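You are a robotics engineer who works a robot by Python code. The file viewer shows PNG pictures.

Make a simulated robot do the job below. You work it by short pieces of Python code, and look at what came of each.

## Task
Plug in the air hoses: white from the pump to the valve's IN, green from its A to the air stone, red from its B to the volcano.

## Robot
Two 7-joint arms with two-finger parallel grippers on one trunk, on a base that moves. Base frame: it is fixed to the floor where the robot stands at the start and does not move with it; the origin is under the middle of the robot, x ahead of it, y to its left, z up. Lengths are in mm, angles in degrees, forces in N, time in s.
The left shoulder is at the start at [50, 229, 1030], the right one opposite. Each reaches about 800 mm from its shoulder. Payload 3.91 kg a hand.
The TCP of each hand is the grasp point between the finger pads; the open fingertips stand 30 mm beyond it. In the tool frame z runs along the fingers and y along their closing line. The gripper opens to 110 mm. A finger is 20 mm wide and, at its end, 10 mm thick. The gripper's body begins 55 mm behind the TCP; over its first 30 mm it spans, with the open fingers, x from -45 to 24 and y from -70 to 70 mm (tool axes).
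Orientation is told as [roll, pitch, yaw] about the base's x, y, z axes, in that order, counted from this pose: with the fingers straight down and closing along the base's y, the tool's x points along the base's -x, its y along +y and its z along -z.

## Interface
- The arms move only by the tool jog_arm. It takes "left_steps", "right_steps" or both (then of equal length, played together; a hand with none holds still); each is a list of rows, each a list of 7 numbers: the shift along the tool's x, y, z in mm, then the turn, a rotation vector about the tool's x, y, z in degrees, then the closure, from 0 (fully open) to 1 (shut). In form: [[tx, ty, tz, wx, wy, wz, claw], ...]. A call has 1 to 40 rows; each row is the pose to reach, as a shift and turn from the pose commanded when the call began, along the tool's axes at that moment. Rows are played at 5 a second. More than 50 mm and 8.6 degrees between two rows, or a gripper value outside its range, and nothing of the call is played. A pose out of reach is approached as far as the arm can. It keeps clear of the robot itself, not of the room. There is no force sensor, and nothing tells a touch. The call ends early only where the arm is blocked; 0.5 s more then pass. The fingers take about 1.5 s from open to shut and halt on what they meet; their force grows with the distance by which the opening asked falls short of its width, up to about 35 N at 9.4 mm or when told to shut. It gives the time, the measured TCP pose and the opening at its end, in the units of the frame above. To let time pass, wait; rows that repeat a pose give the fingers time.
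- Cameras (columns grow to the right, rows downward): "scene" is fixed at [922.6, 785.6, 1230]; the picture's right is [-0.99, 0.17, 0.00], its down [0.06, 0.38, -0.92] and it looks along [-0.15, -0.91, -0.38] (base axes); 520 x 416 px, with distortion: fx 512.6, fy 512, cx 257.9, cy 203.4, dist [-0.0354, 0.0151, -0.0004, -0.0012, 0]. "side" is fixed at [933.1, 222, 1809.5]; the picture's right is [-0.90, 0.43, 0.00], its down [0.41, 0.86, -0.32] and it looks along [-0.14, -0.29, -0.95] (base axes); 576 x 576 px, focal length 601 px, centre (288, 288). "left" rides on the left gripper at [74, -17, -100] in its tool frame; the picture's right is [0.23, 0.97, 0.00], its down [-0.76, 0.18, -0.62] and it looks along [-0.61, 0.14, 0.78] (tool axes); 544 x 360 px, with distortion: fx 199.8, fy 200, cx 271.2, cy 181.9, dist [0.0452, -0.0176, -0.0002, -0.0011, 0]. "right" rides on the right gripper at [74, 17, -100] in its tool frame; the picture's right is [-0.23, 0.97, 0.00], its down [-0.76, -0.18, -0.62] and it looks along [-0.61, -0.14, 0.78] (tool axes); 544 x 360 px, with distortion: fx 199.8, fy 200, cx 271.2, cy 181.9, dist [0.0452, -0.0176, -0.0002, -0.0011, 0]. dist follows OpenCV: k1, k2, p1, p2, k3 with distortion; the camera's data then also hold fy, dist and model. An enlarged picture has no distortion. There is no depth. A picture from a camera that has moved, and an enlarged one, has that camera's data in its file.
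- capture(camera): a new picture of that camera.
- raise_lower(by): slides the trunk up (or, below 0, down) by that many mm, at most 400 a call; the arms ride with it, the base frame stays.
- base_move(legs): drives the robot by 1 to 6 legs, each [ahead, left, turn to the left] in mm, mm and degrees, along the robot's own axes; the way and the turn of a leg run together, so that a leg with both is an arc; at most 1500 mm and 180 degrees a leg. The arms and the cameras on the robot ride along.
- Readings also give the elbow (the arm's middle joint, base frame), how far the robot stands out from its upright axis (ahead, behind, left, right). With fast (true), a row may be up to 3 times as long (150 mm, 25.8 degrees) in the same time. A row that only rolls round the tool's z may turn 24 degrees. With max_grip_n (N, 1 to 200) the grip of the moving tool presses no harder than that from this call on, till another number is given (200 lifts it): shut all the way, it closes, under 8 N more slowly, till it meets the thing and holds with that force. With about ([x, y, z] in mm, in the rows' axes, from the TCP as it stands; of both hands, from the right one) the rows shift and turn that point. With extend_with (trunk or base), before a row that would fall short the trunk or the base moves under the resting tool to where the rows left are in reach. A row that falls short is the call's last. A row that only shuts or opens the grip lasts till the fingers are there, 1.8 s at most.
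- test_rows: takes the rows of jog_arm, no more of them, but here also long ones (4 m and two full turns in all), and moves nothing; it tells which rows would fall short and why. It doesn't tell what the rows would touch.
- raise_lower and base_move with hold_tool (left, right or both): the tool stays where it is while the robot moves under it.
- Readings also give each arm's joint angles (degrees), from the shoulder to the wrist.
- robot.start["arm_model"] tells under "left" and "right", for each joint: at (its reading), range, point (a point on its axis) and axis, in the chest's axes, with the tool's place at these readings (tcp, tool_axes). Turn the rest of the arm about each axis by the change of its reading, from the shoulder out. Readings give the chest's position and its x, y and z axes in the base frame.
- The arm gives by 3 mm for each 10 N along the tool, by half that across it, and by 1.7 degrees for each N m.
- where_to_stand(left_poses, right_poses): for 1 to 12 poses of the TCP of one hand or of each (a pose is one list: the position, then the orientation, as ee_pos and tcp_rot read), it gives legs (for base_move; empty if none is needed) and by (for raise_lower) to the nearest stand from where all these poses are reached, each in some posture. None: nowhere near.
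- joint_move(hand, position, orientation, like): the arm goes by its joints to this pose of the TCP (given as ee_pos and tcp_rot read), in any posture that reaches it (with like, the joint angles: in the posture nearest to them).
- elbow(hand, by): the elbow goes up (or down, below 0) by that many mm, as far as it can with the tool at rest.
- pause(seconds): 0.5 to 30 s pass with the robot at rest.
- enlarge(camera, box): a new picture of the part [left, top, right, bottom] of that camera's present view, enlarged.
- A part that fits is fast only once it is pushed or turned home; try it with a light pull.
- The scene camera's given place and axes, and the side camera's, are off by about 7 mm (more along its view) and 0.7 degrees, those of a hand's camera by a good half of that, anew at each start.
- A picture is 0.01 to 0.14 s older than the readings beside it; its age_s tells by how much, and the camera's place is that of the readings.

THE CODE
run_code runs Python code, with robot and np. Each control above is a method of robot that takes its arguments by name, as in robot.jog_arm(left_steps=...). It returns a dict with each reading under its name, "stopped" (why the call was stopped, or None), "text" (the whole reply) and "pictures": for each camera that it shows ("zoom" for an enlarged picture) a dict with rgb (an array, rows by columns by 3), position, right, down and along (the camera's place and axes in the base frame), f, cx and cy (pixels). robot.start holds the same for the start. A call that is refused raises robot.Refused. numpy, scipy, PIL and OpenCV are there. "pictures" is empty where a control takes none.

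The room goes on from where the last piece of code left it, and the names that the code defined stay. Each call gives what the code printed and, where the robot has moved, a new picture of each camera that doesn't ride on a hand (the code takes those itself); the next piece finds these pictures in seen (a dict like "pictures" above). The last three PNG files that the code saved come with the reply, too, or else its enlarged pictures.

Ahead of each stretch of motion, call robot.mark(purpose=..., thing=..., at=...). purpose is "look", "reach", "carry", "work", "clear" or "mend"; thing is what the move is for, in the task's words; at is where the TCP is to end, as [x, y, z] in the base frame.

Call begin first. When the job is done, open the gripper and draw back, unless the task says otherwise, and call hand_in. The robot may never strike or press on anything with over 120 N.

Request:
begin()

```text
The code runs in /workdir/runs/start0.
clock: 0.0
left_ee_pos: [458.5, 208.9, 956.5]
left_tcp_rot: [-0.1, -0.1, 0.0]
left_width: 110.0
left_joint angles: [85.2, 42.1, -61.8, 99.3, 90.4, -115.2, 56.4]
left_elbow: [293.9, 424.6, 1019.5]
right_ee_pos: [509.6, -172.1, 990.1]
right_tcp_rot: [0.0, 0.0, 0.0]
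right_width: 110.1
right_joint angles: [93.1, 30.9, -66.6, 81.8, -90.9, 115.1, -128.7]
right_elbow: [325.0, -372.5, 1054.2]
trunk travel left (down, up): [-250.0, 253.0]
robot x, y, heading: [-2.5, -0.9, -0.0]
stands out: [558.0, 295.0, 496.0, 445.0]
chest position: [-0.3, -0.2, 1029.1]
chest axes: [[1.0, 0.0, 0.0], [0.0, 1.0, 0.0], [0.0, 0.0, 1.0]]
at 0 s; pictures: scene, side
```

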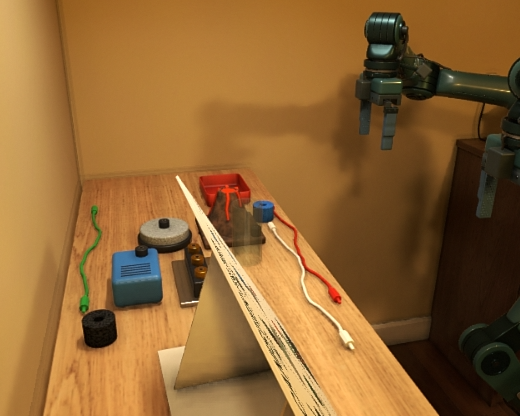

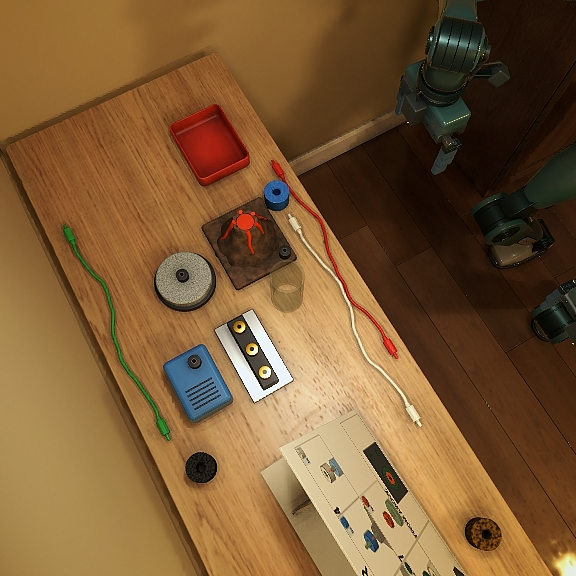

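```python
from PIL import Image
import cv2, json
def save(p,name,s=1):
    im=Image.fromarray(p['rgb'])
    if s!=1: im=im.resize((int(im.width*s),int(im.height*s)),Image.LANCZOS)
    im.save(name)
print(robot.start.keys())
for k,v in robot.start['pictures'].items():
    print(k,{a:b for a,b in v.items() if a!='rgb'})
print(robot.start['arm_model'])
r=robot.enlarge(camera='side',box=[150,240,330,420]); z1=r['pictures']['zoom']; print(z1['rgb'].shape,{a:b for a,b in z1.items() if a!='rgb'})
r=robot.enlarge(camera='side',box=[260,400,460,576]); z2=r['pictures']['zoom']
r=robot.enlarge(camera='scene',box=[60,160,290,360]); z3=r['pictures']['zoom']
```

```text
dict_keys(['stopped', 'text', 'clock', 'left_ee_pos', 'left_tcp_rot', 'left_width', 'left_joint angles', 'left_elbow', 'right_ee_pos', 'right_tcp_rot', 'right_width', 'right_joint angles', 'right_elbow', 'trunk travel left (down, up)', 'robot x, y, heading', 'stands out', 'chest position', 'chest axes', 'pictures', 'arm_model'])
scene {'position': array([ 922.6,  785.6, 1230. ]), 'right': array([-0.9859,  0.1676,  0.    ]), 'down': array([ 0.0638,  0.3756, -0.9246]), 'along': array([-0.1549, -0.9115, -0.381 ]), 'f': 512.6, 'cx': 257.9, 'cy': 203.4, 'fy': 512.0, 'dist': array([-0.0354,  0.0151, -0.0004, -0.0012,  0.    ]), 'model': 'radial', 'age_s': 0.049}
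right {'position': array([ 436.4, -157. , 1089.6]), 'right': array([0.2274, 0.9738, 0.0011]), 'down': array([ 0.7619, -0.1786,  0.6225]), 'along': array([ 0.6064, -0.1407, -0.7826]), 'f': 199.8, 'cx': 271.2, 'cy': 181.9, 'fy': 200.0, 'dist': array([ 0.0452, -0.0176, -0.0002, -0.0011,  0.    ]), 'model': 'radial', 'age_s': 0.032}
left {'position': array([ 385.2,  190.9, 1054.6]), 'right': array([-0.227 ,  0.9739,  0.0018]), 'down': array([0.7621, 0.1764, 0.6229]), 'along': array([ 0.6062,  0.1428, -0.7823]), 'f': 199.8, 'cx': 271.2, 'cy': 181.9, 'fy': 200.0, 'dist': array([ 0.0452, -0.0176, -0.0002, -0.0011,  0.    ]), 'model': 'radial', 'age_s': 0.025}
side {'position': array([ 933.1,  222. , 1809.5]), 'right': array([-0.904 ,  0.4274,  0.    ]), 'down': array([ 0.4056,  0.8578, -0.3158]), 'along': array([-0.135 , -0.2855, -0.9488]), 'f': 601.2, 'cx': 288.0, 'cy': 288.0, 'age_s': 0.05}
{'left': {'at': [85.21, 42.13, -61.85, 99.29, 90.42, -115.17, 56.37], 'range': [[-66.0, 170.0], [-23.0, 147.0], [-147.0, 147.0], [2.0, 144.0], [-164.0, 164.0], [-115.0, 115.0], [-172.0, 172.0]], 'point': [[50.0, 164.6, 0.0], [50.0, 229.0, 0.0], [118.7, 291.4, -5.8], [291.7, 423.9, -10.8], [356.4, 362.6, 30.2], [458.7, 208.9, 116.9], [458.7, 208.9, 61.9]], 'axis': [[0.0, -1.0, 0.0], [0.0836, 0.0, 0.9965], [-0.7391, -0.6708, 0.062], [0.2417, -0.35, -0.905], [-0.5013, 0.7536, -0.4253], [-0.8326, -0.5539, -0.0001], [-0.0001, 0.0, 1.0]], 'slides': [False, False, False, False, False, False, False], 'tcp': [458.7, 208.9, -73.1], 'tool_axes': [[-1.0, -0.0001, -0.0001], [-0.0001, 1.0, 0.0], [0.0001, 0.0, -1.0]]}, 'right': {'at': [93.09, 30.87, -66.59, 81.83, -90.89, 115.12, -128.69], 'range': [[-66.0, 170.0], [-23.0, 147.0], [-147.0, 147.0], [2.0, 144.0], [-164.0, 164.0], [-115.0, 115.0], [-172.0,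 172.0]], 'point': [[50.0, -164.6, 0.0], [50.0, -229.0, 0.0], [129.7, -276.7, 4.3], [324.7, -372.3, 22.8], [394.7, -316.9, 63.3], [510.2, -172.7, 149.9], [510.2, -172.7, 94.9]], 'axis': [[0.0, -1.0, 0.0], [0.0539, 0.0, -0.9985], [0.8571, -0.5131, 0.0463], [-0.2531, -0.3411, 0.9053], [0.566, 0.7067, 0.4245], [-0.7806, 0.6251, 0.0001], [-0.0001, 0.0001, -1.0]], 'slides': [False, False, False, False, False, False, False], 'tcp': [510.1, -172.7, -40.1], 'tool_axes': [[-1.0, 0.0, 0.0001], [0.0, 1.0, 0.0001], [-0.0001, 0.0001, -1.0]]}}
(576, 576, 3) {'position': array([ 933.1,  222. , 1809.5]), 'right': array([-0.904 ,  0.4274,  0.    ]), 'down': array([ 0.4056,  0.8578, -0.3158]), 'along': array([-0.135 , -0.2855, -0.9488]), 'f': 1923.9, 'cx': 441.6, 'cy': 153.6, 'age_s': 0.05}
at 0 s; pictures: 002_zoom.png, 003_zoom.png, 004_zoom.png
```

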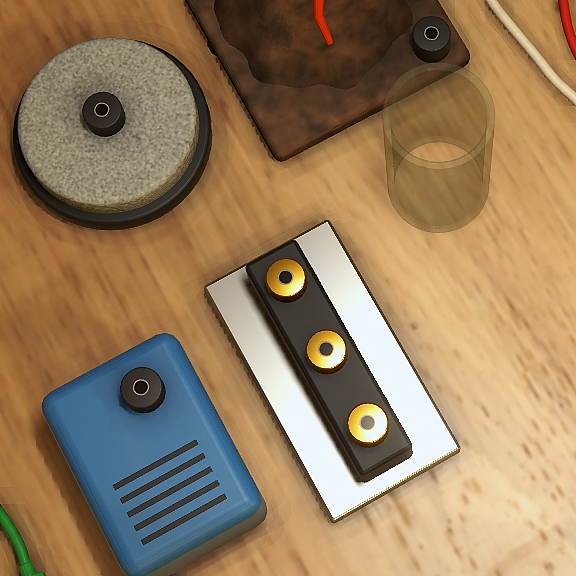

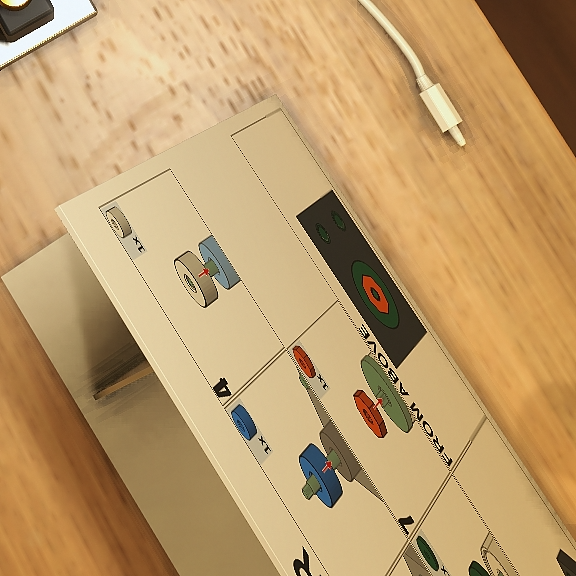

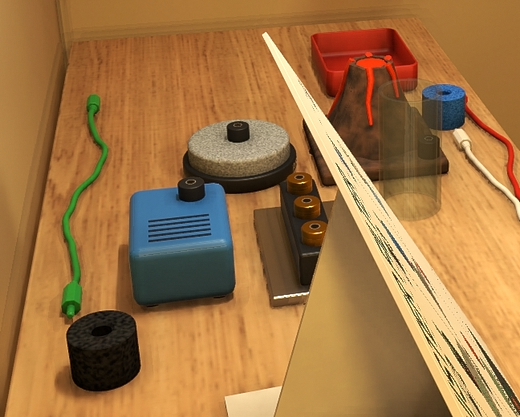

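```python
S=robot.start['pictures']
save(S['left'],'l.png',2); save(S['right'],'r.png',2)
r=robot.enlarge(camera='side',box=[205,305,305,405]); zv=r['pictures']['zoom']; save(zv,'zv.png',1.5)
```

```text
at 0 s; pictures: l.png, r.png, zv.png
```

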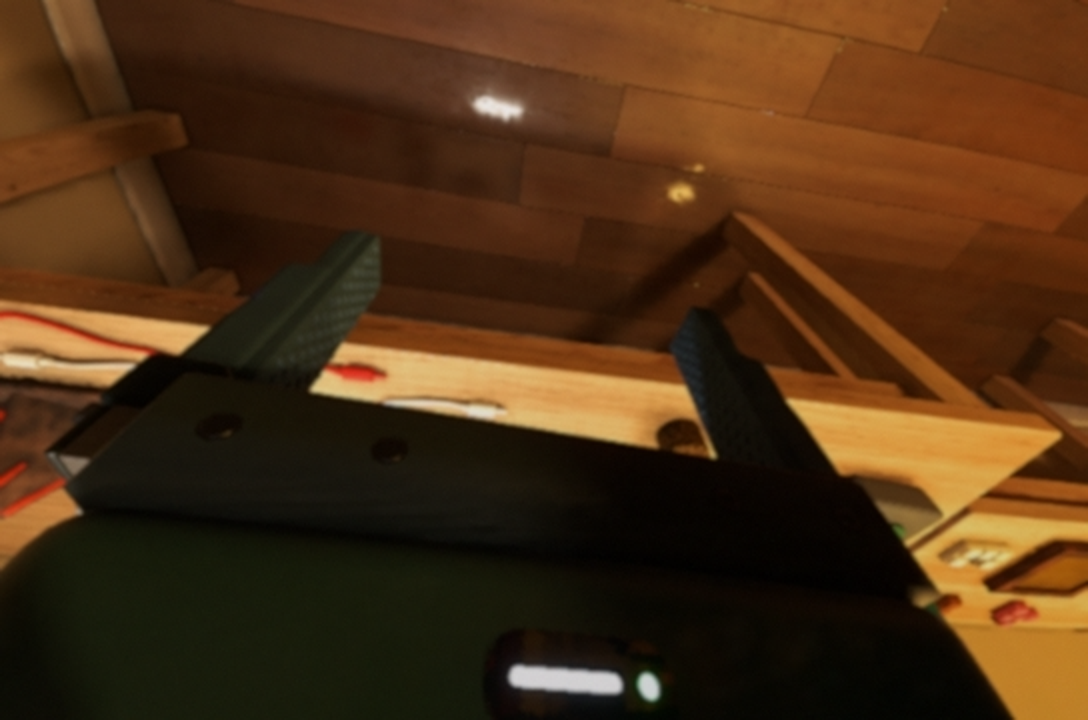

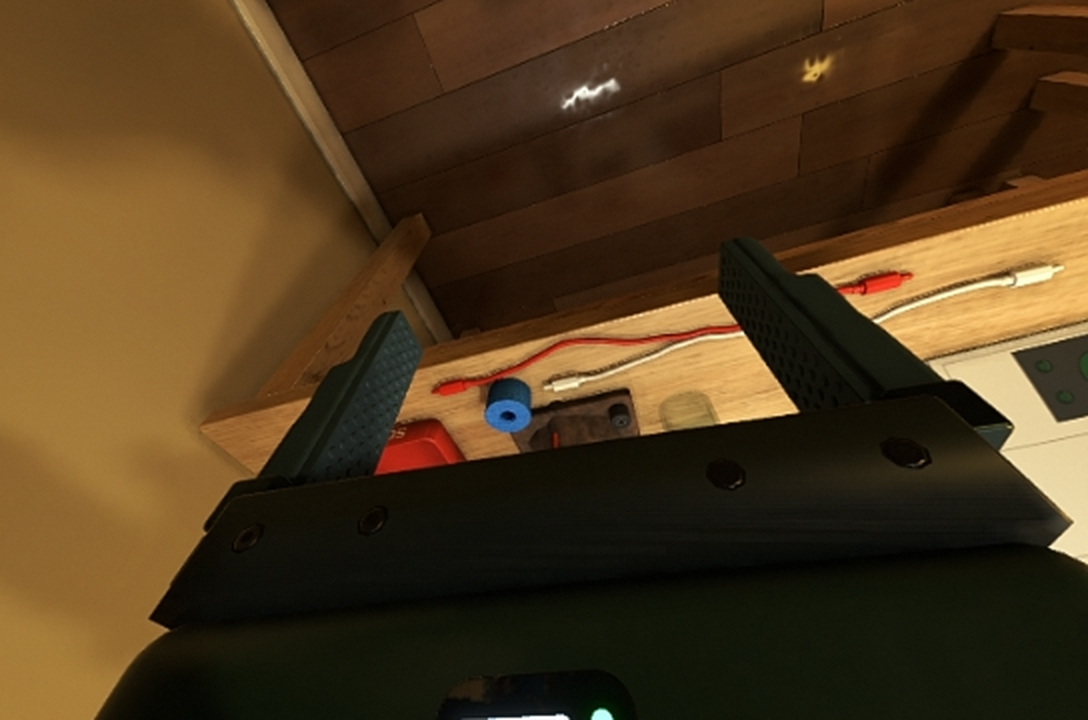

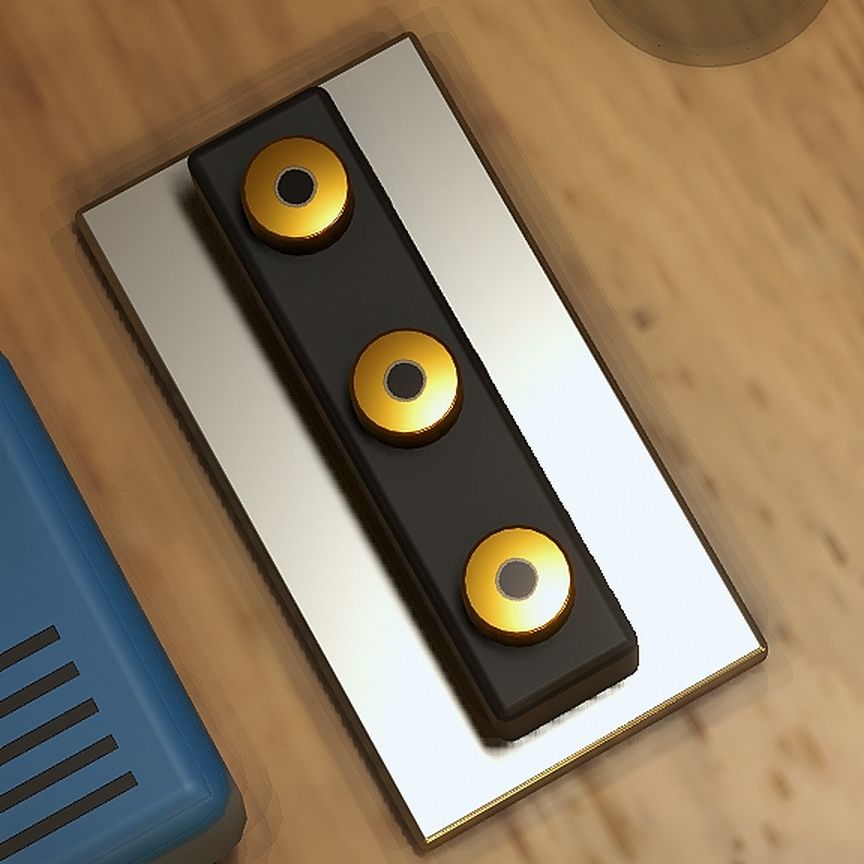

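```python
def zoom(cam,box):
    return robot.enlarge(camera=cam,box=[int(b) for b in box])['pictures']['zoom']
def ray(p,u,v):
    fy=p.get('fy',p['f'])
    if 'dist' in p and p['dist'] is not None:
        K=np.array([[p['f'],0,p['cx']],[0,fy,p['cy']],[0,0,1.]])
        x,y=cv2.undistortPoints(np.array([[[u,v]]],float),K,np.array(p['dist'],float))[0,0]
    else:
        x=(u-p['cx'])/p['f']; y=(v-p['cy'])/fy
    d=np.array(p['right'])*x+np.array(p['down'])*y+np.array(p['along'])
    return np.array(p['position'],float),d/np.linalg.norm(d)
def proj(p,P):
    d=np.array(P,float)-p['position']
    c=np.array([d@p['right'],d@p['down'],d@p['along']])
    fy=p.get('fy',p['f'])
    if 'dist' in p and p['dist'] is not None:
        K=np.array([[p['f'],0,p['cx']],[0,fy,p['cy']],[0,0,1.]])
        return cv2.projectPoints(c[None],np.zeros(3),np.zeros(3),K,np.array(p['dist'],float))[0][0,0]
    return np.array([p['cx']+p['f']*c[0]/c[2],p['cy']+fy*c[1]/c[2]])
def onz(p,u,v,z):
    o,d=ray(p,u,v); return o+d*(z-o[2])/d[2]
def tri(*rs):
    A=np.zeros((3,3));b=np.zeros(3)
    for o,d in rs:
        M=np.eye(3)-np.outer(d,d);A+=M;b+=M@o
    P=np.linalg.solve(A,b)
    return P,[round(float(np.linalg.norm(np.cross(P-o,d))),1) for o,d in rs]
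np.set_printoptions(precision=1,suppress=True,linewidth=160)
def sheet(ps,name,cols=2,s=1):
    ims=[Image.fromarray(p['rgb']) for p in ps]
    w=max(i.width for i in ims);h=max(i.height for i in ims)
    rows=(len(ims)+cols-1)//cols
    M=Image.new('RGB',(w*cols,h*rows))
    for k,i in enumerate(ims): M.paste(i,((k%cols)*w,(k//cols)*h))
    if s!=1: M=M.resize((int(M.width*s),int(M.height*s)),Image.LANCZOS)
    M.save(name); print(name,w,h)
za=zoom('scene',[125,210,225,290]); zb=zoom('scene',[200,170,300,250]); zc=zoom('scene',[290,275,390,355]); zd=zoom('scene',[50,270,150,350])
sheet([za,zb,zc,zd],'a.png')
ze=zoom('side',[230,150,330,250]); zf=zoom('side',[350,330,450,430]); zg=zoom('side',[120,390,220,490]); zh=zoom('side',[30,200,130,300])
sheet([ze,zf,zg,zh],'b.png')
```

```text
a.png 520 417
b.png 576 576
at 0 s; pictures: a.png, b.png
```

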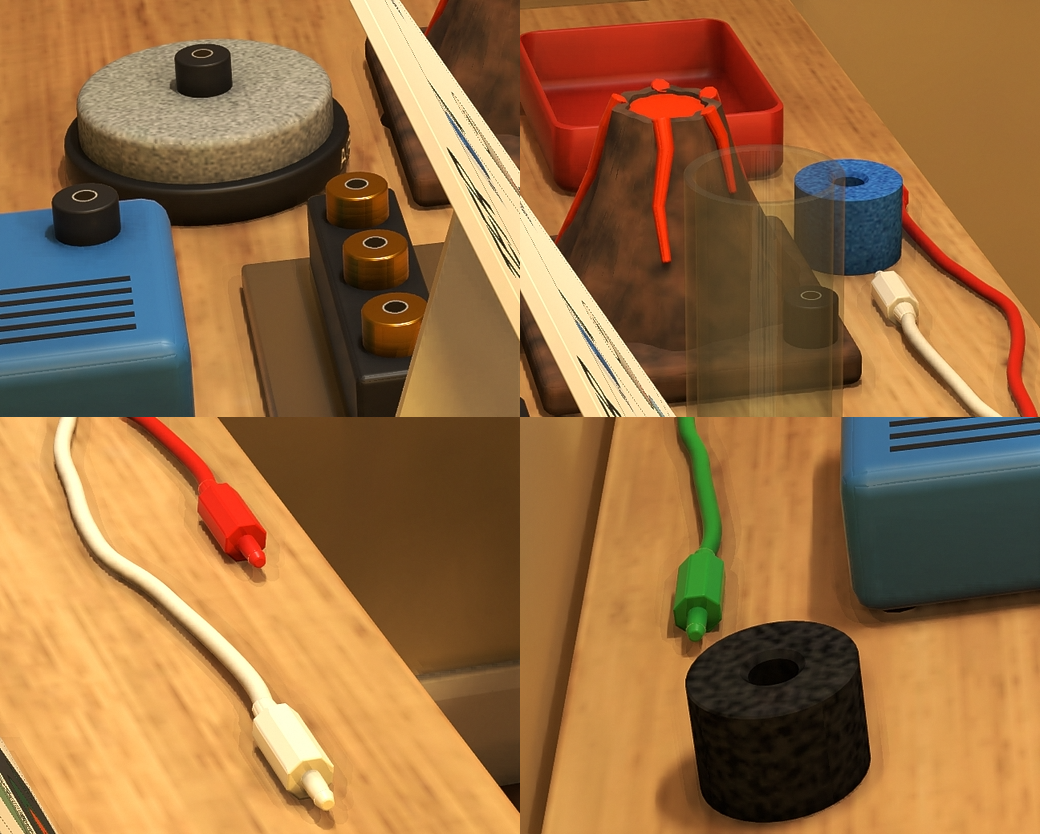

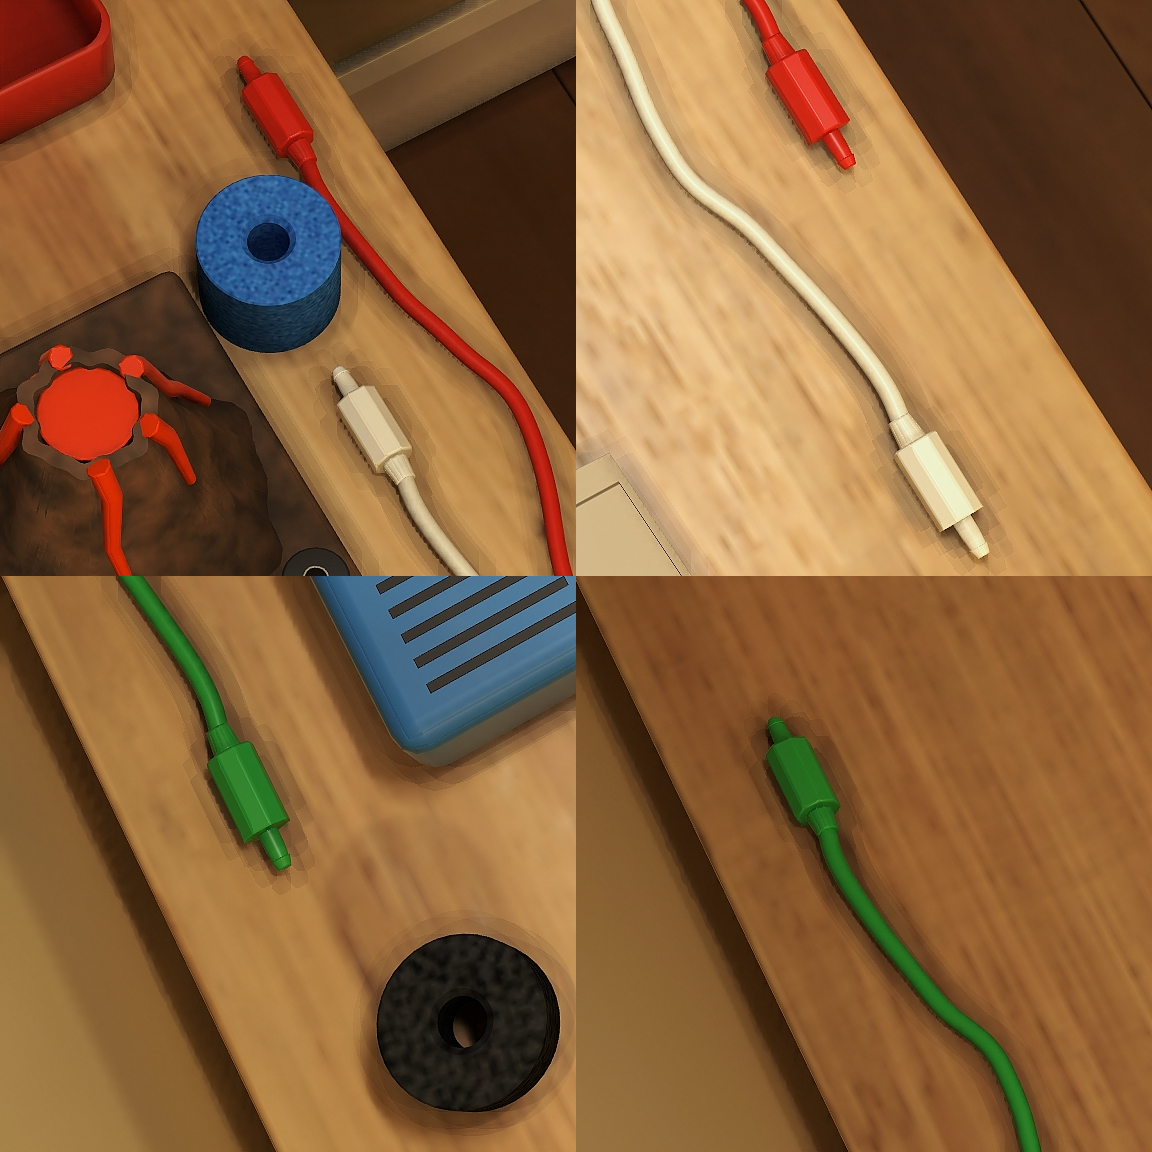

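```python
zi=zoom('side',[240,215,340,315]);
obs={
'stone':[(za,202,53),(z1,101.5,109.5)],
'pump':[(za,84.5,195.5),(z1,141,387)],
'v1':[(za,356,184),(zv,295.5/1.5,186/1.5)],
'v2':[(za,375,242),(zv,405/1.5,380.5/1.5)],
'v3':[(za,395,307),(zv,516.5/1.5,578.5/1.5)],
'volc':[(zb,811.5-520,295.5),(z1,431,33.5)],
'wtipL':[(zc,327,805-417),(zf,982-576,553)],
'rtipL':[(zc,259,563-417),(zf,850-576,165)],
'gtipL':[(zd,695-520,636-417),(zg,285,866-576)],
'wtipR':[(zb,879-520,273),(ze,339,369)],
'blackring':[(zd,773-520,671-417),(zg,463,1021-576)],
'bluering':[(zb,848-520,181),(ze,268,241)],
'crater':[(zb,667-520,104),(ze,88,413)],
}
T0={}
for k,o in obs.items():
    P,e=tri(*[ray(*a) for a in o]); T0[k]=P; print(k,P,e)
save(zi,'a.png',1.5)
zr=zoom('right',[190,150,360,260]); save(zr,'b.png',2)
```

```text
stone [ 951.  -186.   800.4] [1.3, 1.3]
pump [989.  -26.3 822.1] [0.4, 0.4]
v1 [897.5 -52.9 805.3] [1.3, 1.3]
v2 [893.8  -7.2 806.2] [1.1, 1.1]
v3 [890.2  37.9 806.4] [1.0, 1.0]
volc [ 764.3 -154.3  785.8] [2.4, 2.4]
wtipL [688.5 227.2 763. ] [2.4, 2.4]
rtipL [668.1 107.9 761.1] [3.0, 3.0]
gtipL [1081.3   66.8  762.2] [0.4, 0.4]
wtipR [ 721.7 -228.9  759. ] [3.4, 3.4]
blackring [1047.5  132.   790.7] [0.5, 0.5]
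bluering [ 728.1 -269.4  785.3] [3.2, 3.2]
crater [ 814.  -209.4  849. ] [2.2, 2.2]
at 0 s; pictures: a.png, b.png
```

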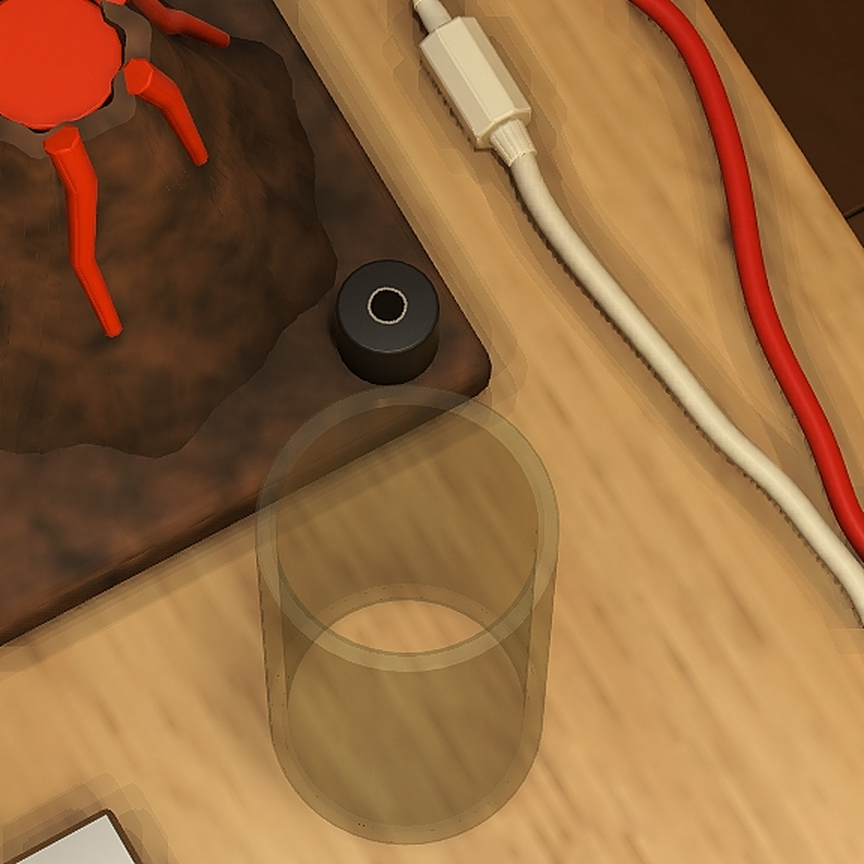

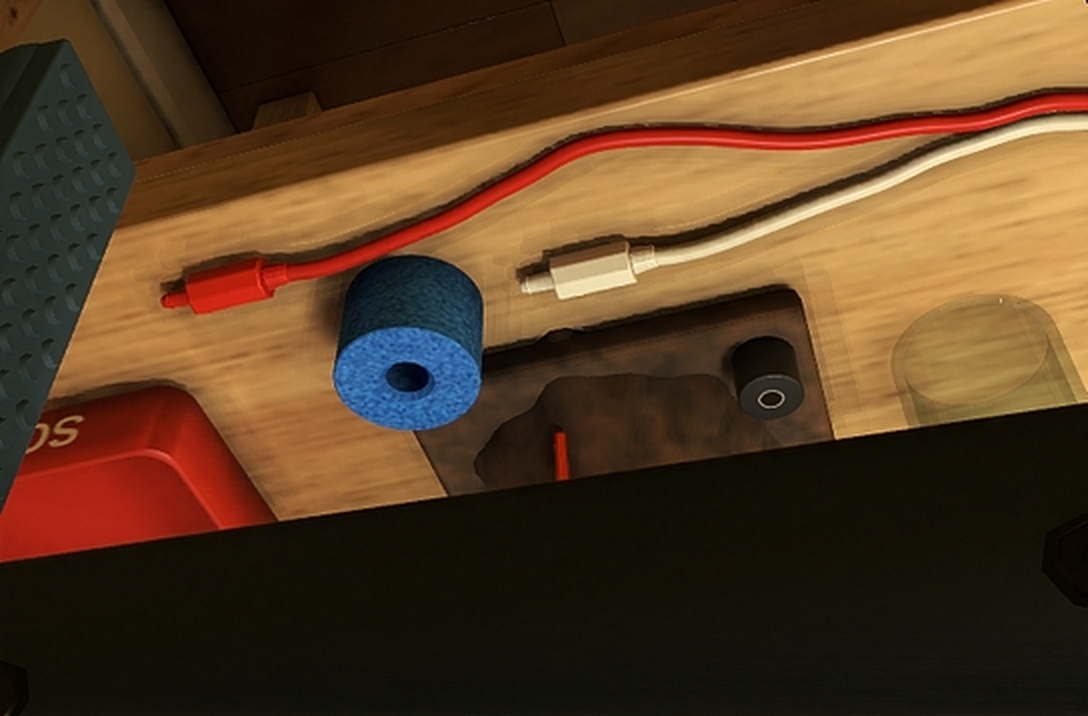

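```python
from PIL import ImageDraw
def projN(p,P):
    d=np.array(P,float)-p['position']
    c=np.stack([d@p['right'],d@p['down'],d@p['along']],-1)
    x=c[...,0]/c[...,2];y=c[...,1]/c[...,2]
    if 'dist' in p and p['dist'] is not None:
        k1,k2,p1,p2,k3=p['dist'];r2=x*x+y*y;f=1+k1*r2+k2*r2*r2+k3*r2**3
        x,y=x*f+2*p1*x*y+p2*(r2+2*x*x),y*f+p1*(r2+2*y*y)+2*p2*x*y
    return np.stack([p['cx']+p['f']*x,p['cy']+p.get('fy',p['f'])*y],-1)
def ortho(p,z,x0,x1,y0,y1,s,name=None,grid=50):
    # image: up=+x, left=+y
    xs=np.arange(x1,x0,-1/s);ys=np.arange(y1,y0,-1/s)
    X,Y=np.meshgrid(xs,ys,indexing='ij')
    uv=projN(p,np.stack([X,Y,np.full_like(X,z)],-1)).astype(np.float32)
    im=cv2.remap(p['rgb'],uv[...,0],uv[...,1],cv2.INTER_CUBIC)
    I=Image.fromarray(im);D=ImageDraw.Draw(I,'RGBA')
    if grid:
        for x in np.arange(np.ceil(x0/grid)*grid,x1,grid):
            D.line([(0,(x1-x)*s),(I.width,(x1-x)*s)],fill=(0,255,255,70));D.text((2,(x1-x)*s),str(int(x)),fill=(255,255,255))
        for y in np.arange(np.ceil(y0/grid)*grid,y1,grid):
            D.line([((y1-y)*s,0),((y1-y)*s,I.height)],fill=(0,255,255,70));D.text(((y1-y)*s+2,2),str(int(y)),fill=(255,255,255))
    if name: I.save(name)
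    return I
ortho(S['side'],760,580,1180,-600,500,1.2,'a.png')
for k,(p,a,b) in {'wL':(zf,(921-576,441),(960-576,520)),'rL':(zf,(787-576,57),(828-576,134)),'gL':(zg,(228,748-576),(268,831-576)),'gR':(zh,(819-576,815-576),(787-576,743-576)),'wR':(ze,(393,462),(356,393)),'rR':(ze,(295,144),(260,81))}.items():
    A=onz(p,*a,761);B=onz(p,*b,761);print(k,A,B,np.linalg.norm(A-B),np.degrees(np.arctan2(*(B-A)[[1,0]])))
# tube
print('tube bottom',onz(zi,408/1.5,714/1.5,752))
for z in (820,830,840,850): print(z,onz(zi,408/1.5,528/1.5,z))
print(tri(ray(zi,408/1.5,528/1.5),ray(zb,765-520,174)))
print('easel top',tri(ray(z2,57,208),ray(z3,264,34)))
```

```text
wL [686.  191.2 761. ] [686.8 216.5 761. ] 25.335823158047454 88.20682784425698
rL [666.4  70.2 761. ] [666.5  97.  761. ] 26.82415827810936 89.76784091963032
gL [1084.5   27.7  761. ] [1082.7   55.2  761. ] 27.561117727080905 93.85766000776096
gR [1112.5 -351.1  761. ] [1113.7 -380.1  761. ] 29.010860663542985 -87.6444640882418
wR [ 716.9 -189.8  761. ] [ 717.2 -217.5  761. ] 27.737970543295503 -89.33569672915287
rR [ 696.1 -310.3  761. ] [ 696.7 -337.4  761. ] 27.107031332642833 -88.84809421027225
tube bottom [791.9 -79.9 752. ]
820 [784.2 -96.1 820. ]
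830 [785.7 -92.9 830. ]
840 [787.2 -89.7 840. ]
850 [788.7 -86.5 850. ]
(array([793.7, -80.3, 869.7]), [2.0, 2.0])
easel top (array([ 921.7,  173.9, 1017.9]), [0.2, 0.2])
at 0 s; pictures: a.png
```

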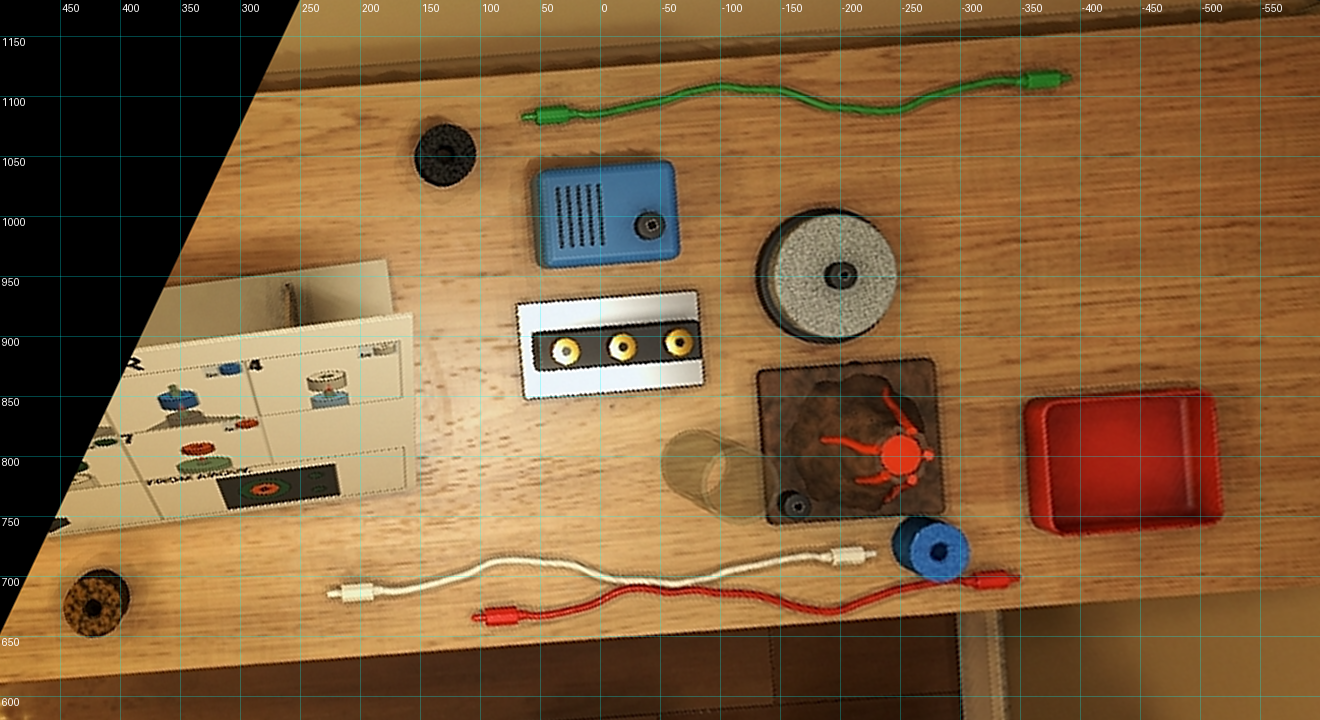

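```python
g1=zoom('scene',[320,0,520,160]); g2=zoom('side',[385,0,565,180]); g3=zoom('scene',[20,120,150,224]); g4=zoom('side',[0,100,180,280])
save(g1,'a.png',2); save(g2,'b.png',1.6); sheet([g3,g4],'c.png')
```

```text
c.png 576 576
at 0 s; pictures: a.png, b.png, c.png
```

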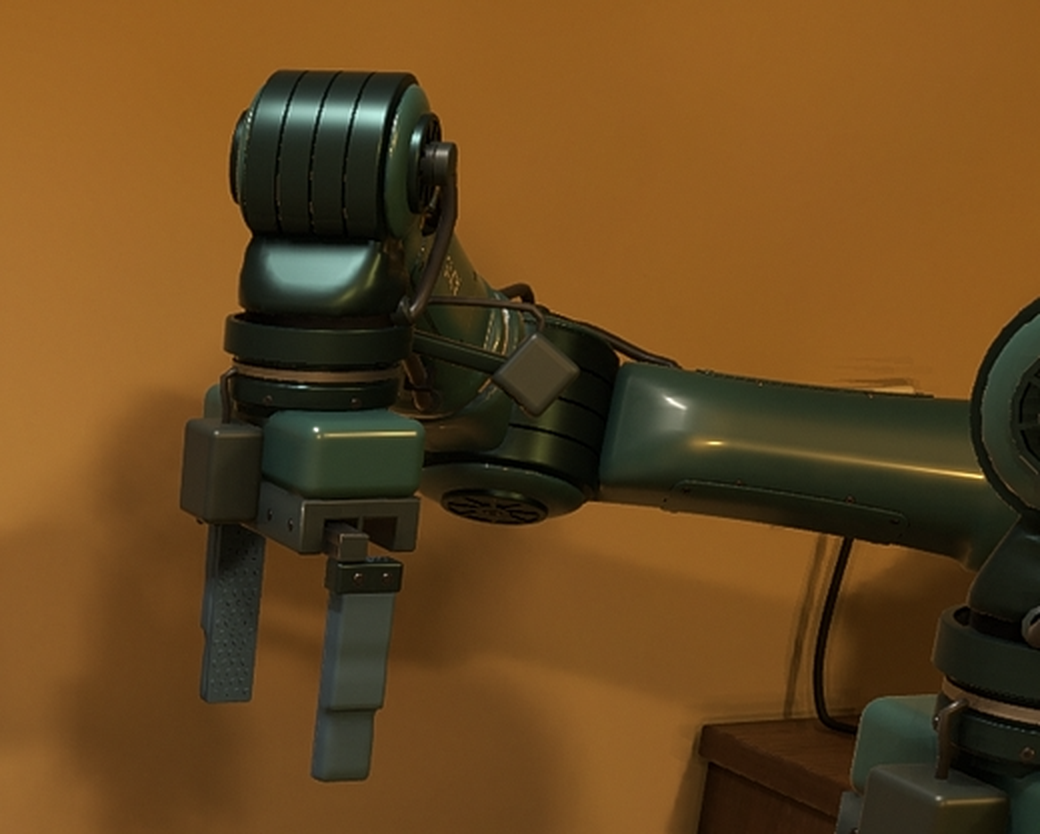

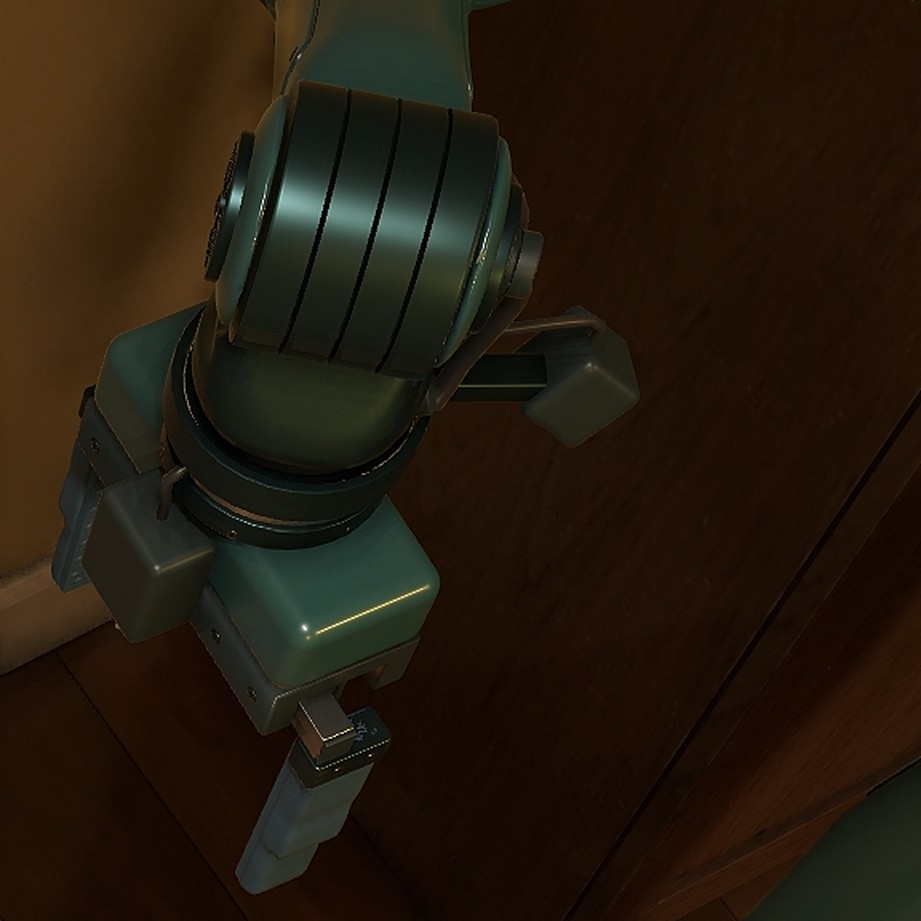

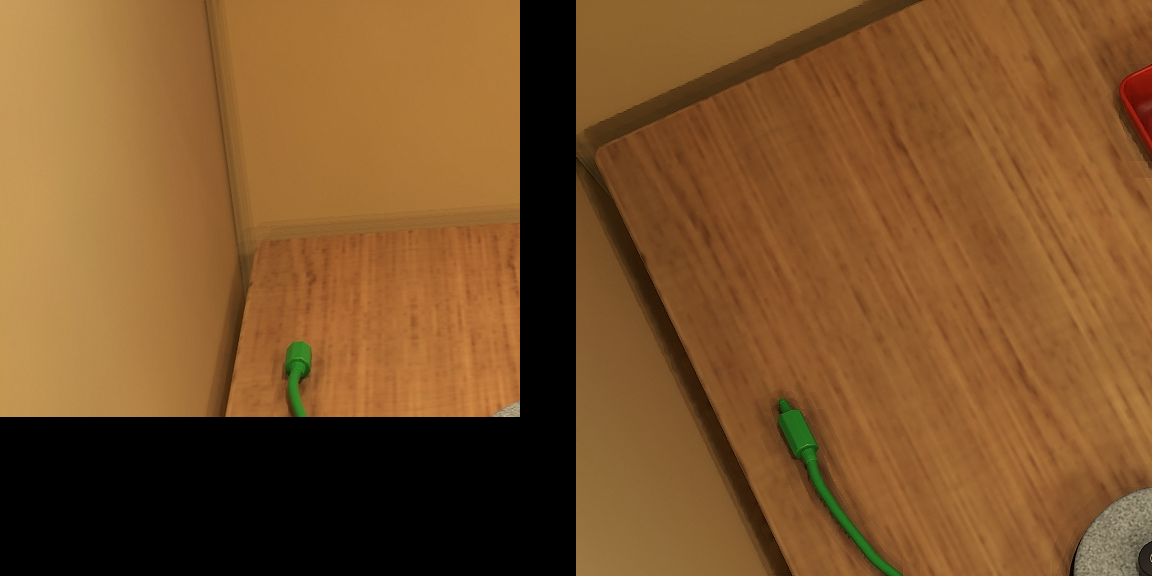

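```python
g5=zoom('side',[0,120,60,180]); 
im=np.clip(g5['rgb'].astype(float)*2,0,255).astype(np.uint8); Image.fromarray(im).resize((864,864),Image.LANCZOS).save('a.png')
g6=zoom('side',[140,460,256,576]); im=np.clip(g6['rgb'].astype(float)*1.5,0,255).astype(np.uint8); Image.fromarray(im).resize((864,864),Image.LANCZOS).save('b.png')
print('table corner',tri(ray(g3,260,241),ray(g4,594-576,150)))
print(onz(g4,594-576,150,752), onz(g4,792-576,575,752), onz(zg,276,575,752))
for v,u in((0,213),(120,228),(240,244)):
    o,d=ray(g3,u,v); print(d[0]/d[1], [ (o+d*(y-o[1])/d[1]) for y in(-640,-660,-680)])
print(tri(ray(g3,244,240),ray(g4,5,135)))
```

```text
table corner (array([1170.4, -611.1,  749.7]), [1.8, 1.8])
[1168.1 -609.3  752. ] [1146.9 -286.5  752. ] [1115.3  138.9  752. ]
-0.1850689022427168 [array([1186.4, -640. ,  914.2]), array([1190.1, -660. ,  909.7]), array([1193.8, -680. ,  905.3])]
-0.1858851172976464 [array([1187.6, -640. ,  829.7]), array([1191.3, -660. ,  824.1]), array([1195. , -680. ,  818.5])]
-0.18626361415311685 [array([1188.1, -640. ,  741.2]), array([1191.9, -660. ,  734.4]), array([1195.6, -680. ,  727.5])]
(array([1180. , -628.7,  744.8]), [6.0, 6.0])
at 0 s; pictures: a.png, b.png
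```

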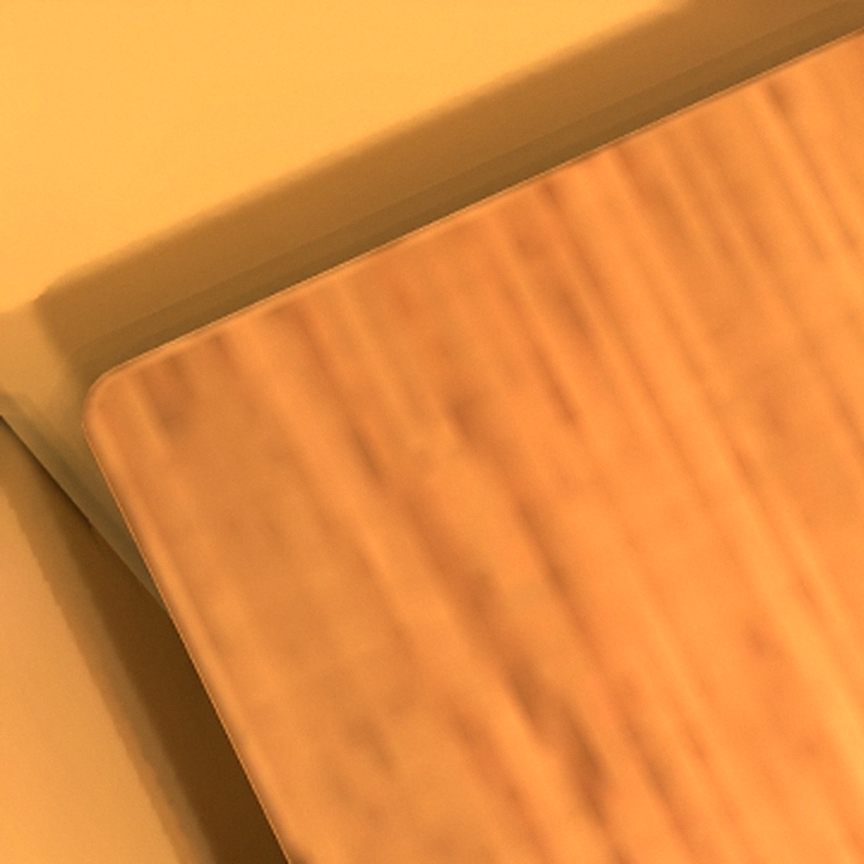

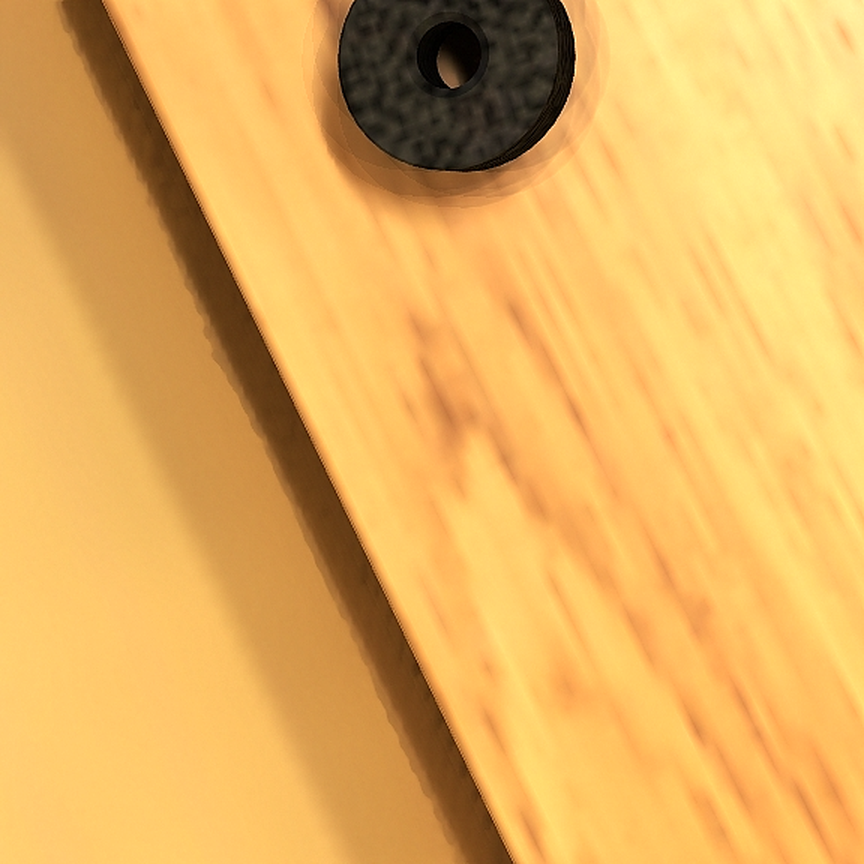

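```python
def plane(p,a,b):
    o,d1=ray(p,*a);_,d2=ray(p,*b);n=np.cross(d1,d2);n/=np.linalg.norm(n);return n,n@o
n1,c1=plane(g3,(213,0),(244,240)); n2,c2=plane(g5,(0,415/1.5),(160/1.5,607/1.5))
for z in (700,760,850):
    print(np.linalg.solve(np.array([n1,n2,[0,0,1]]),[c1,c2,z]))
from scipy.spatial.transform import Rotation as Rot
R0=np.diag([-1.,1,-1])
def Rm(rpy): return Rot.from_euler('xyz',rpy,degrees=True).as_matrix()@R0
def rpy(R): return Rot.from_matrix(R@R0.T).as_euler('xyz',degrees=True)
st=robot.start
pR=np.array(st['right_ee_pos']);RR=Rm(st['right_tcp_rot'])
def tl(P): return RR.T@(P-pR)
print('cam box',tl(tri(ray(g1,537/2,374/2),ray(g2,582/1.6,385/1.6))[0]))
print('finger tip outer', tl(tri(ray(g1,340/2,780/2),ray(g2,268/1.6,882/1.6))[0]))
print('body corner', tl(tri(ray(g1,318/2,432/2),ray(g2,304/1.6,630/1.6))[0]))
print('rail corner', tl(tri(ray(g1,303/2,552/2),ray(g2,262/1.6,736/1.6))[0]))
print('rail corner2', tl(tri(ray(g1,415/2,550/2),ray(g2,410/1.6,675/1.6))[0]))
print('box corner', tl(tri(ray(g1,218/2,430/2),ray(g2,157/1.6,569/1.6))[0]))
for nm,p in(('g1',g1),('g2',g2)):
    print(nm,[ (proj(p,pR+RR@np.array(q))*(2 if nm=='g1' else 1.6)) for q in ([0,60,30],[0,-60,30],[74,17,-100],[0,0,-190])])
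gp=zoom('side',[395,395,435,435]); save(gp,'a.png',1.5)
gq=zoom('scene',[325,320,365,352]); save(gq,'b.png',1.5)
```

```text
[1188.3 -638.8  700. ]
[1187.4 -636.9  760. ]
[1186. -634.  850.]
cam box [  79.2   17.4 -103.5]
finger tip outer [-4.5 60.2 39.7]
body corner [-19.8  46.  -88.3]
rail corner [-24.1  51.4 -45.6]
rail corner2 [ 22.   51.7 -45.7]
box corner [-44.1   9.3 -83.7]
g1 [array([364.3, 751.8]), array([248.1, 674.3]), array([537.9, 378. ]), array([357.5, 124.3])]
g2 [array([274.3, 864. ]), array([ 88.7, 565.8]), array([539.4, 404.4]), array([364. , 225.9])]
at 0 s; pictures: a.png, b.png
```

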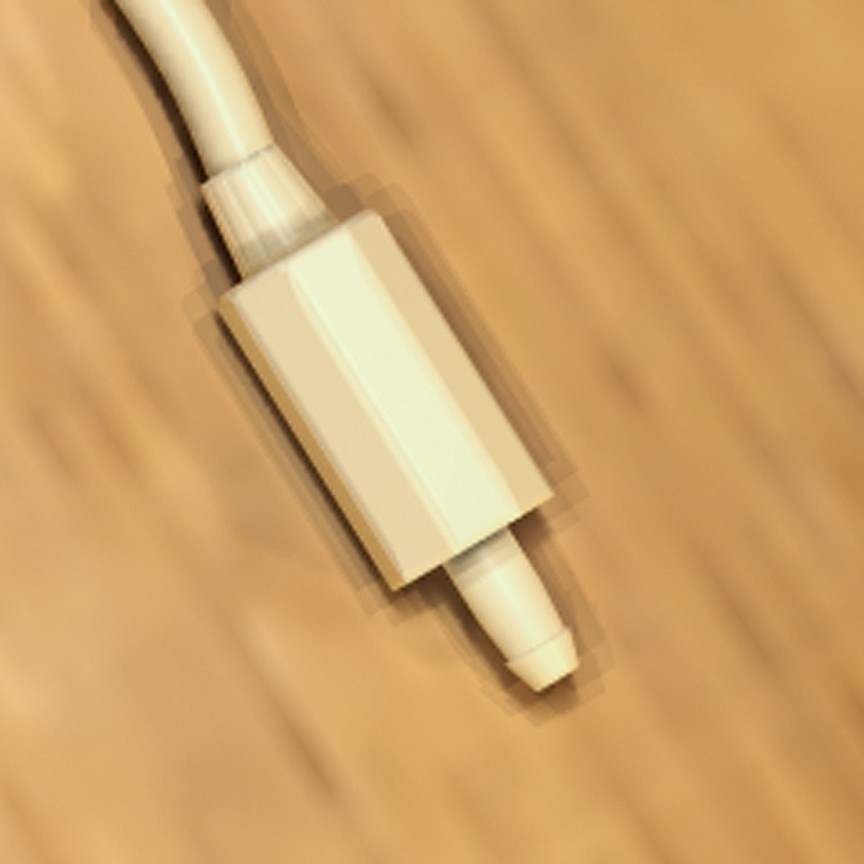

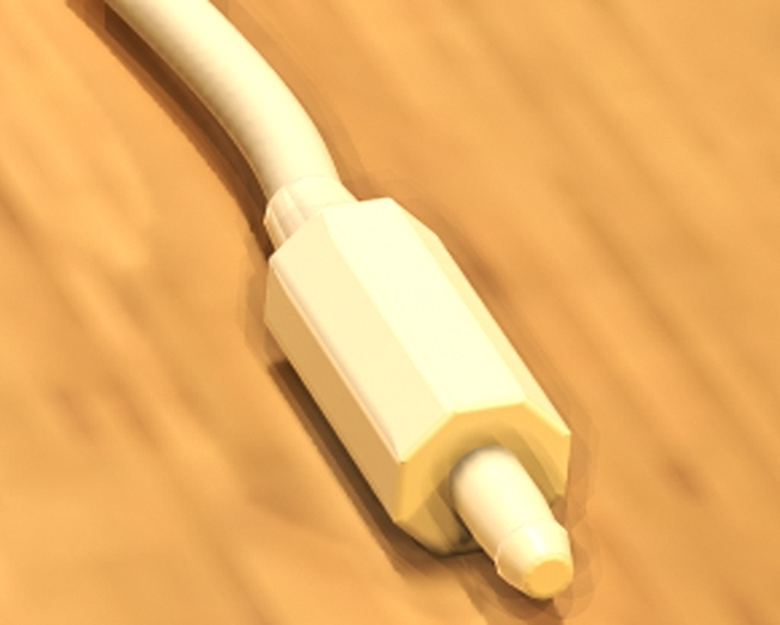

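```python
from scipy.optimize import least_squares
AM=robot.start['arm_model']
def rv(v): return Rot.from_rotvec(v).as_matrix()
def axrot(a,t):
    c,s=np.cos(t),np.sin(t);x,y,z=a
    K=np.array([[0,-z,y],[z,0,-x],[-y,x,0]]);return np.eye(3)+s*K+(1-c)*K@K
_A={h:dict(at=np.array(AM[h]['at']),pt=np.array(AM[h]['point']),ax=np.array([np.array(a)/np.linalg.norm(a) for a in AM[h]['axis']]),rg=np.array(AM[h]['range']),tcp=np.array(AM[h]['tcp']),R=np.array(AM[h]['tool_axes']).T) for h in AM if h in('left','right')}
def fk(h,q,chest=(np.zeros(3),np.eye(3))):
    m=_A[h];R=chest[1].copy();t=np.array(chest[0],float);pts=[];axs=[]
    for i in range(7):
        pts.append(R@m['pt'][i]+t);axs.append(R@m['ax'][i])
        Ri=axrot(m['ax'][i],np.radians(q[i]-m['at'][i]))
        t=t+R@(m['pt'][i]-Ri@m['pt'][i]);R=R@Ri
    return R@m['tcp']+t,R@m['R'],np.array(pts),np.array(axs)
def CH(x,y,hd=0,z=1029): return (np.array([x,y,z],float),axrot([0,0,1],np.radians(hd)))
def ik(h,p,R,chest,q0,it=80,mid=0.02):
    m=_A[h];q=np.array(q0,float);lo,hi=m['rg'][:,0],m['rg'][:,1];c=(lo+hi)/2;w=(hi-lo)/2
    for k in range(it):
        P,Q,pts,axs=fk(h,q,chest)
        e=np.r_[p-P,200*Rot.from_matrix(R@Q.T).as_rotvec()]
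        J=np.vstack([np.cross(axs,P-pts).T,200*axs.T])
        Ji=J.T@np.linalg.inv(J@J.T+100*np.eye(6))
        u=(q-c)/w
        dq=Ji@e+(np.eye(7)-Ji@J)@(-mid*u**5*5 if k<it-8 else 0*u)
        dq*=min(1,0.25/max(abs(dq).max(),1e-9))
        q=np.clip(q+np.degrees(dq),lo,hi)
    P,Q,pts,axs=fk(h,q,chest)
    err=np.linalg.norm(np.r_[p-P,200*Rot.from_matrix(R@Q.T).as_rotvec()])
    return q,err,pts
def unit(v): v=np.array(v,float);return v/np.linalg.norm(v)
def toolR(a,up,al):
    # a: plug axis (to tip), up: the plug's side that the hand comes from; camera on hose side
    a=unit(a);up=unit(up-(up@a)*a);al=np.radians(al)
    z=np.cos(al)*a-np.sin(al)*up; x=-np.sin(al)*a-np.cos(al)*up
    return np.column_stack([x,np.cross(z,x),z])
def hd(d): return np.array([np.cos(np.radians(d)),np.sin(np.radians(d)),0])
Z=np.array([0,0,1.])
def pickpose(c,head,al): R=toolR(hd(head),Z,al);return np.array(c)-R[:,2]*27,R
def inspose(port,head,al): R=toolR(-Z,-hd(head),al);return np.array(port)+Z*13-R[:,2]*27,R
print(rpy(pickpose([0,0,0],90,60)[1]),pickpose([0,0,0],90,60)[1].round(2),inspose([0,0,0],0,60)[1].round(2))
```

```text
[  0. -30.  90.] [[-0.  -1.   0. ]
 [-0.9  0.   0.5]
 [-0.5  0.  -0.9]] [[ 0.5  0.   0.9]
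 [ 0.  -1.  -0. ]
 [ 0.9  0.  -0.5]]
at 0 s; pictures: none, as the robot has not moved
```

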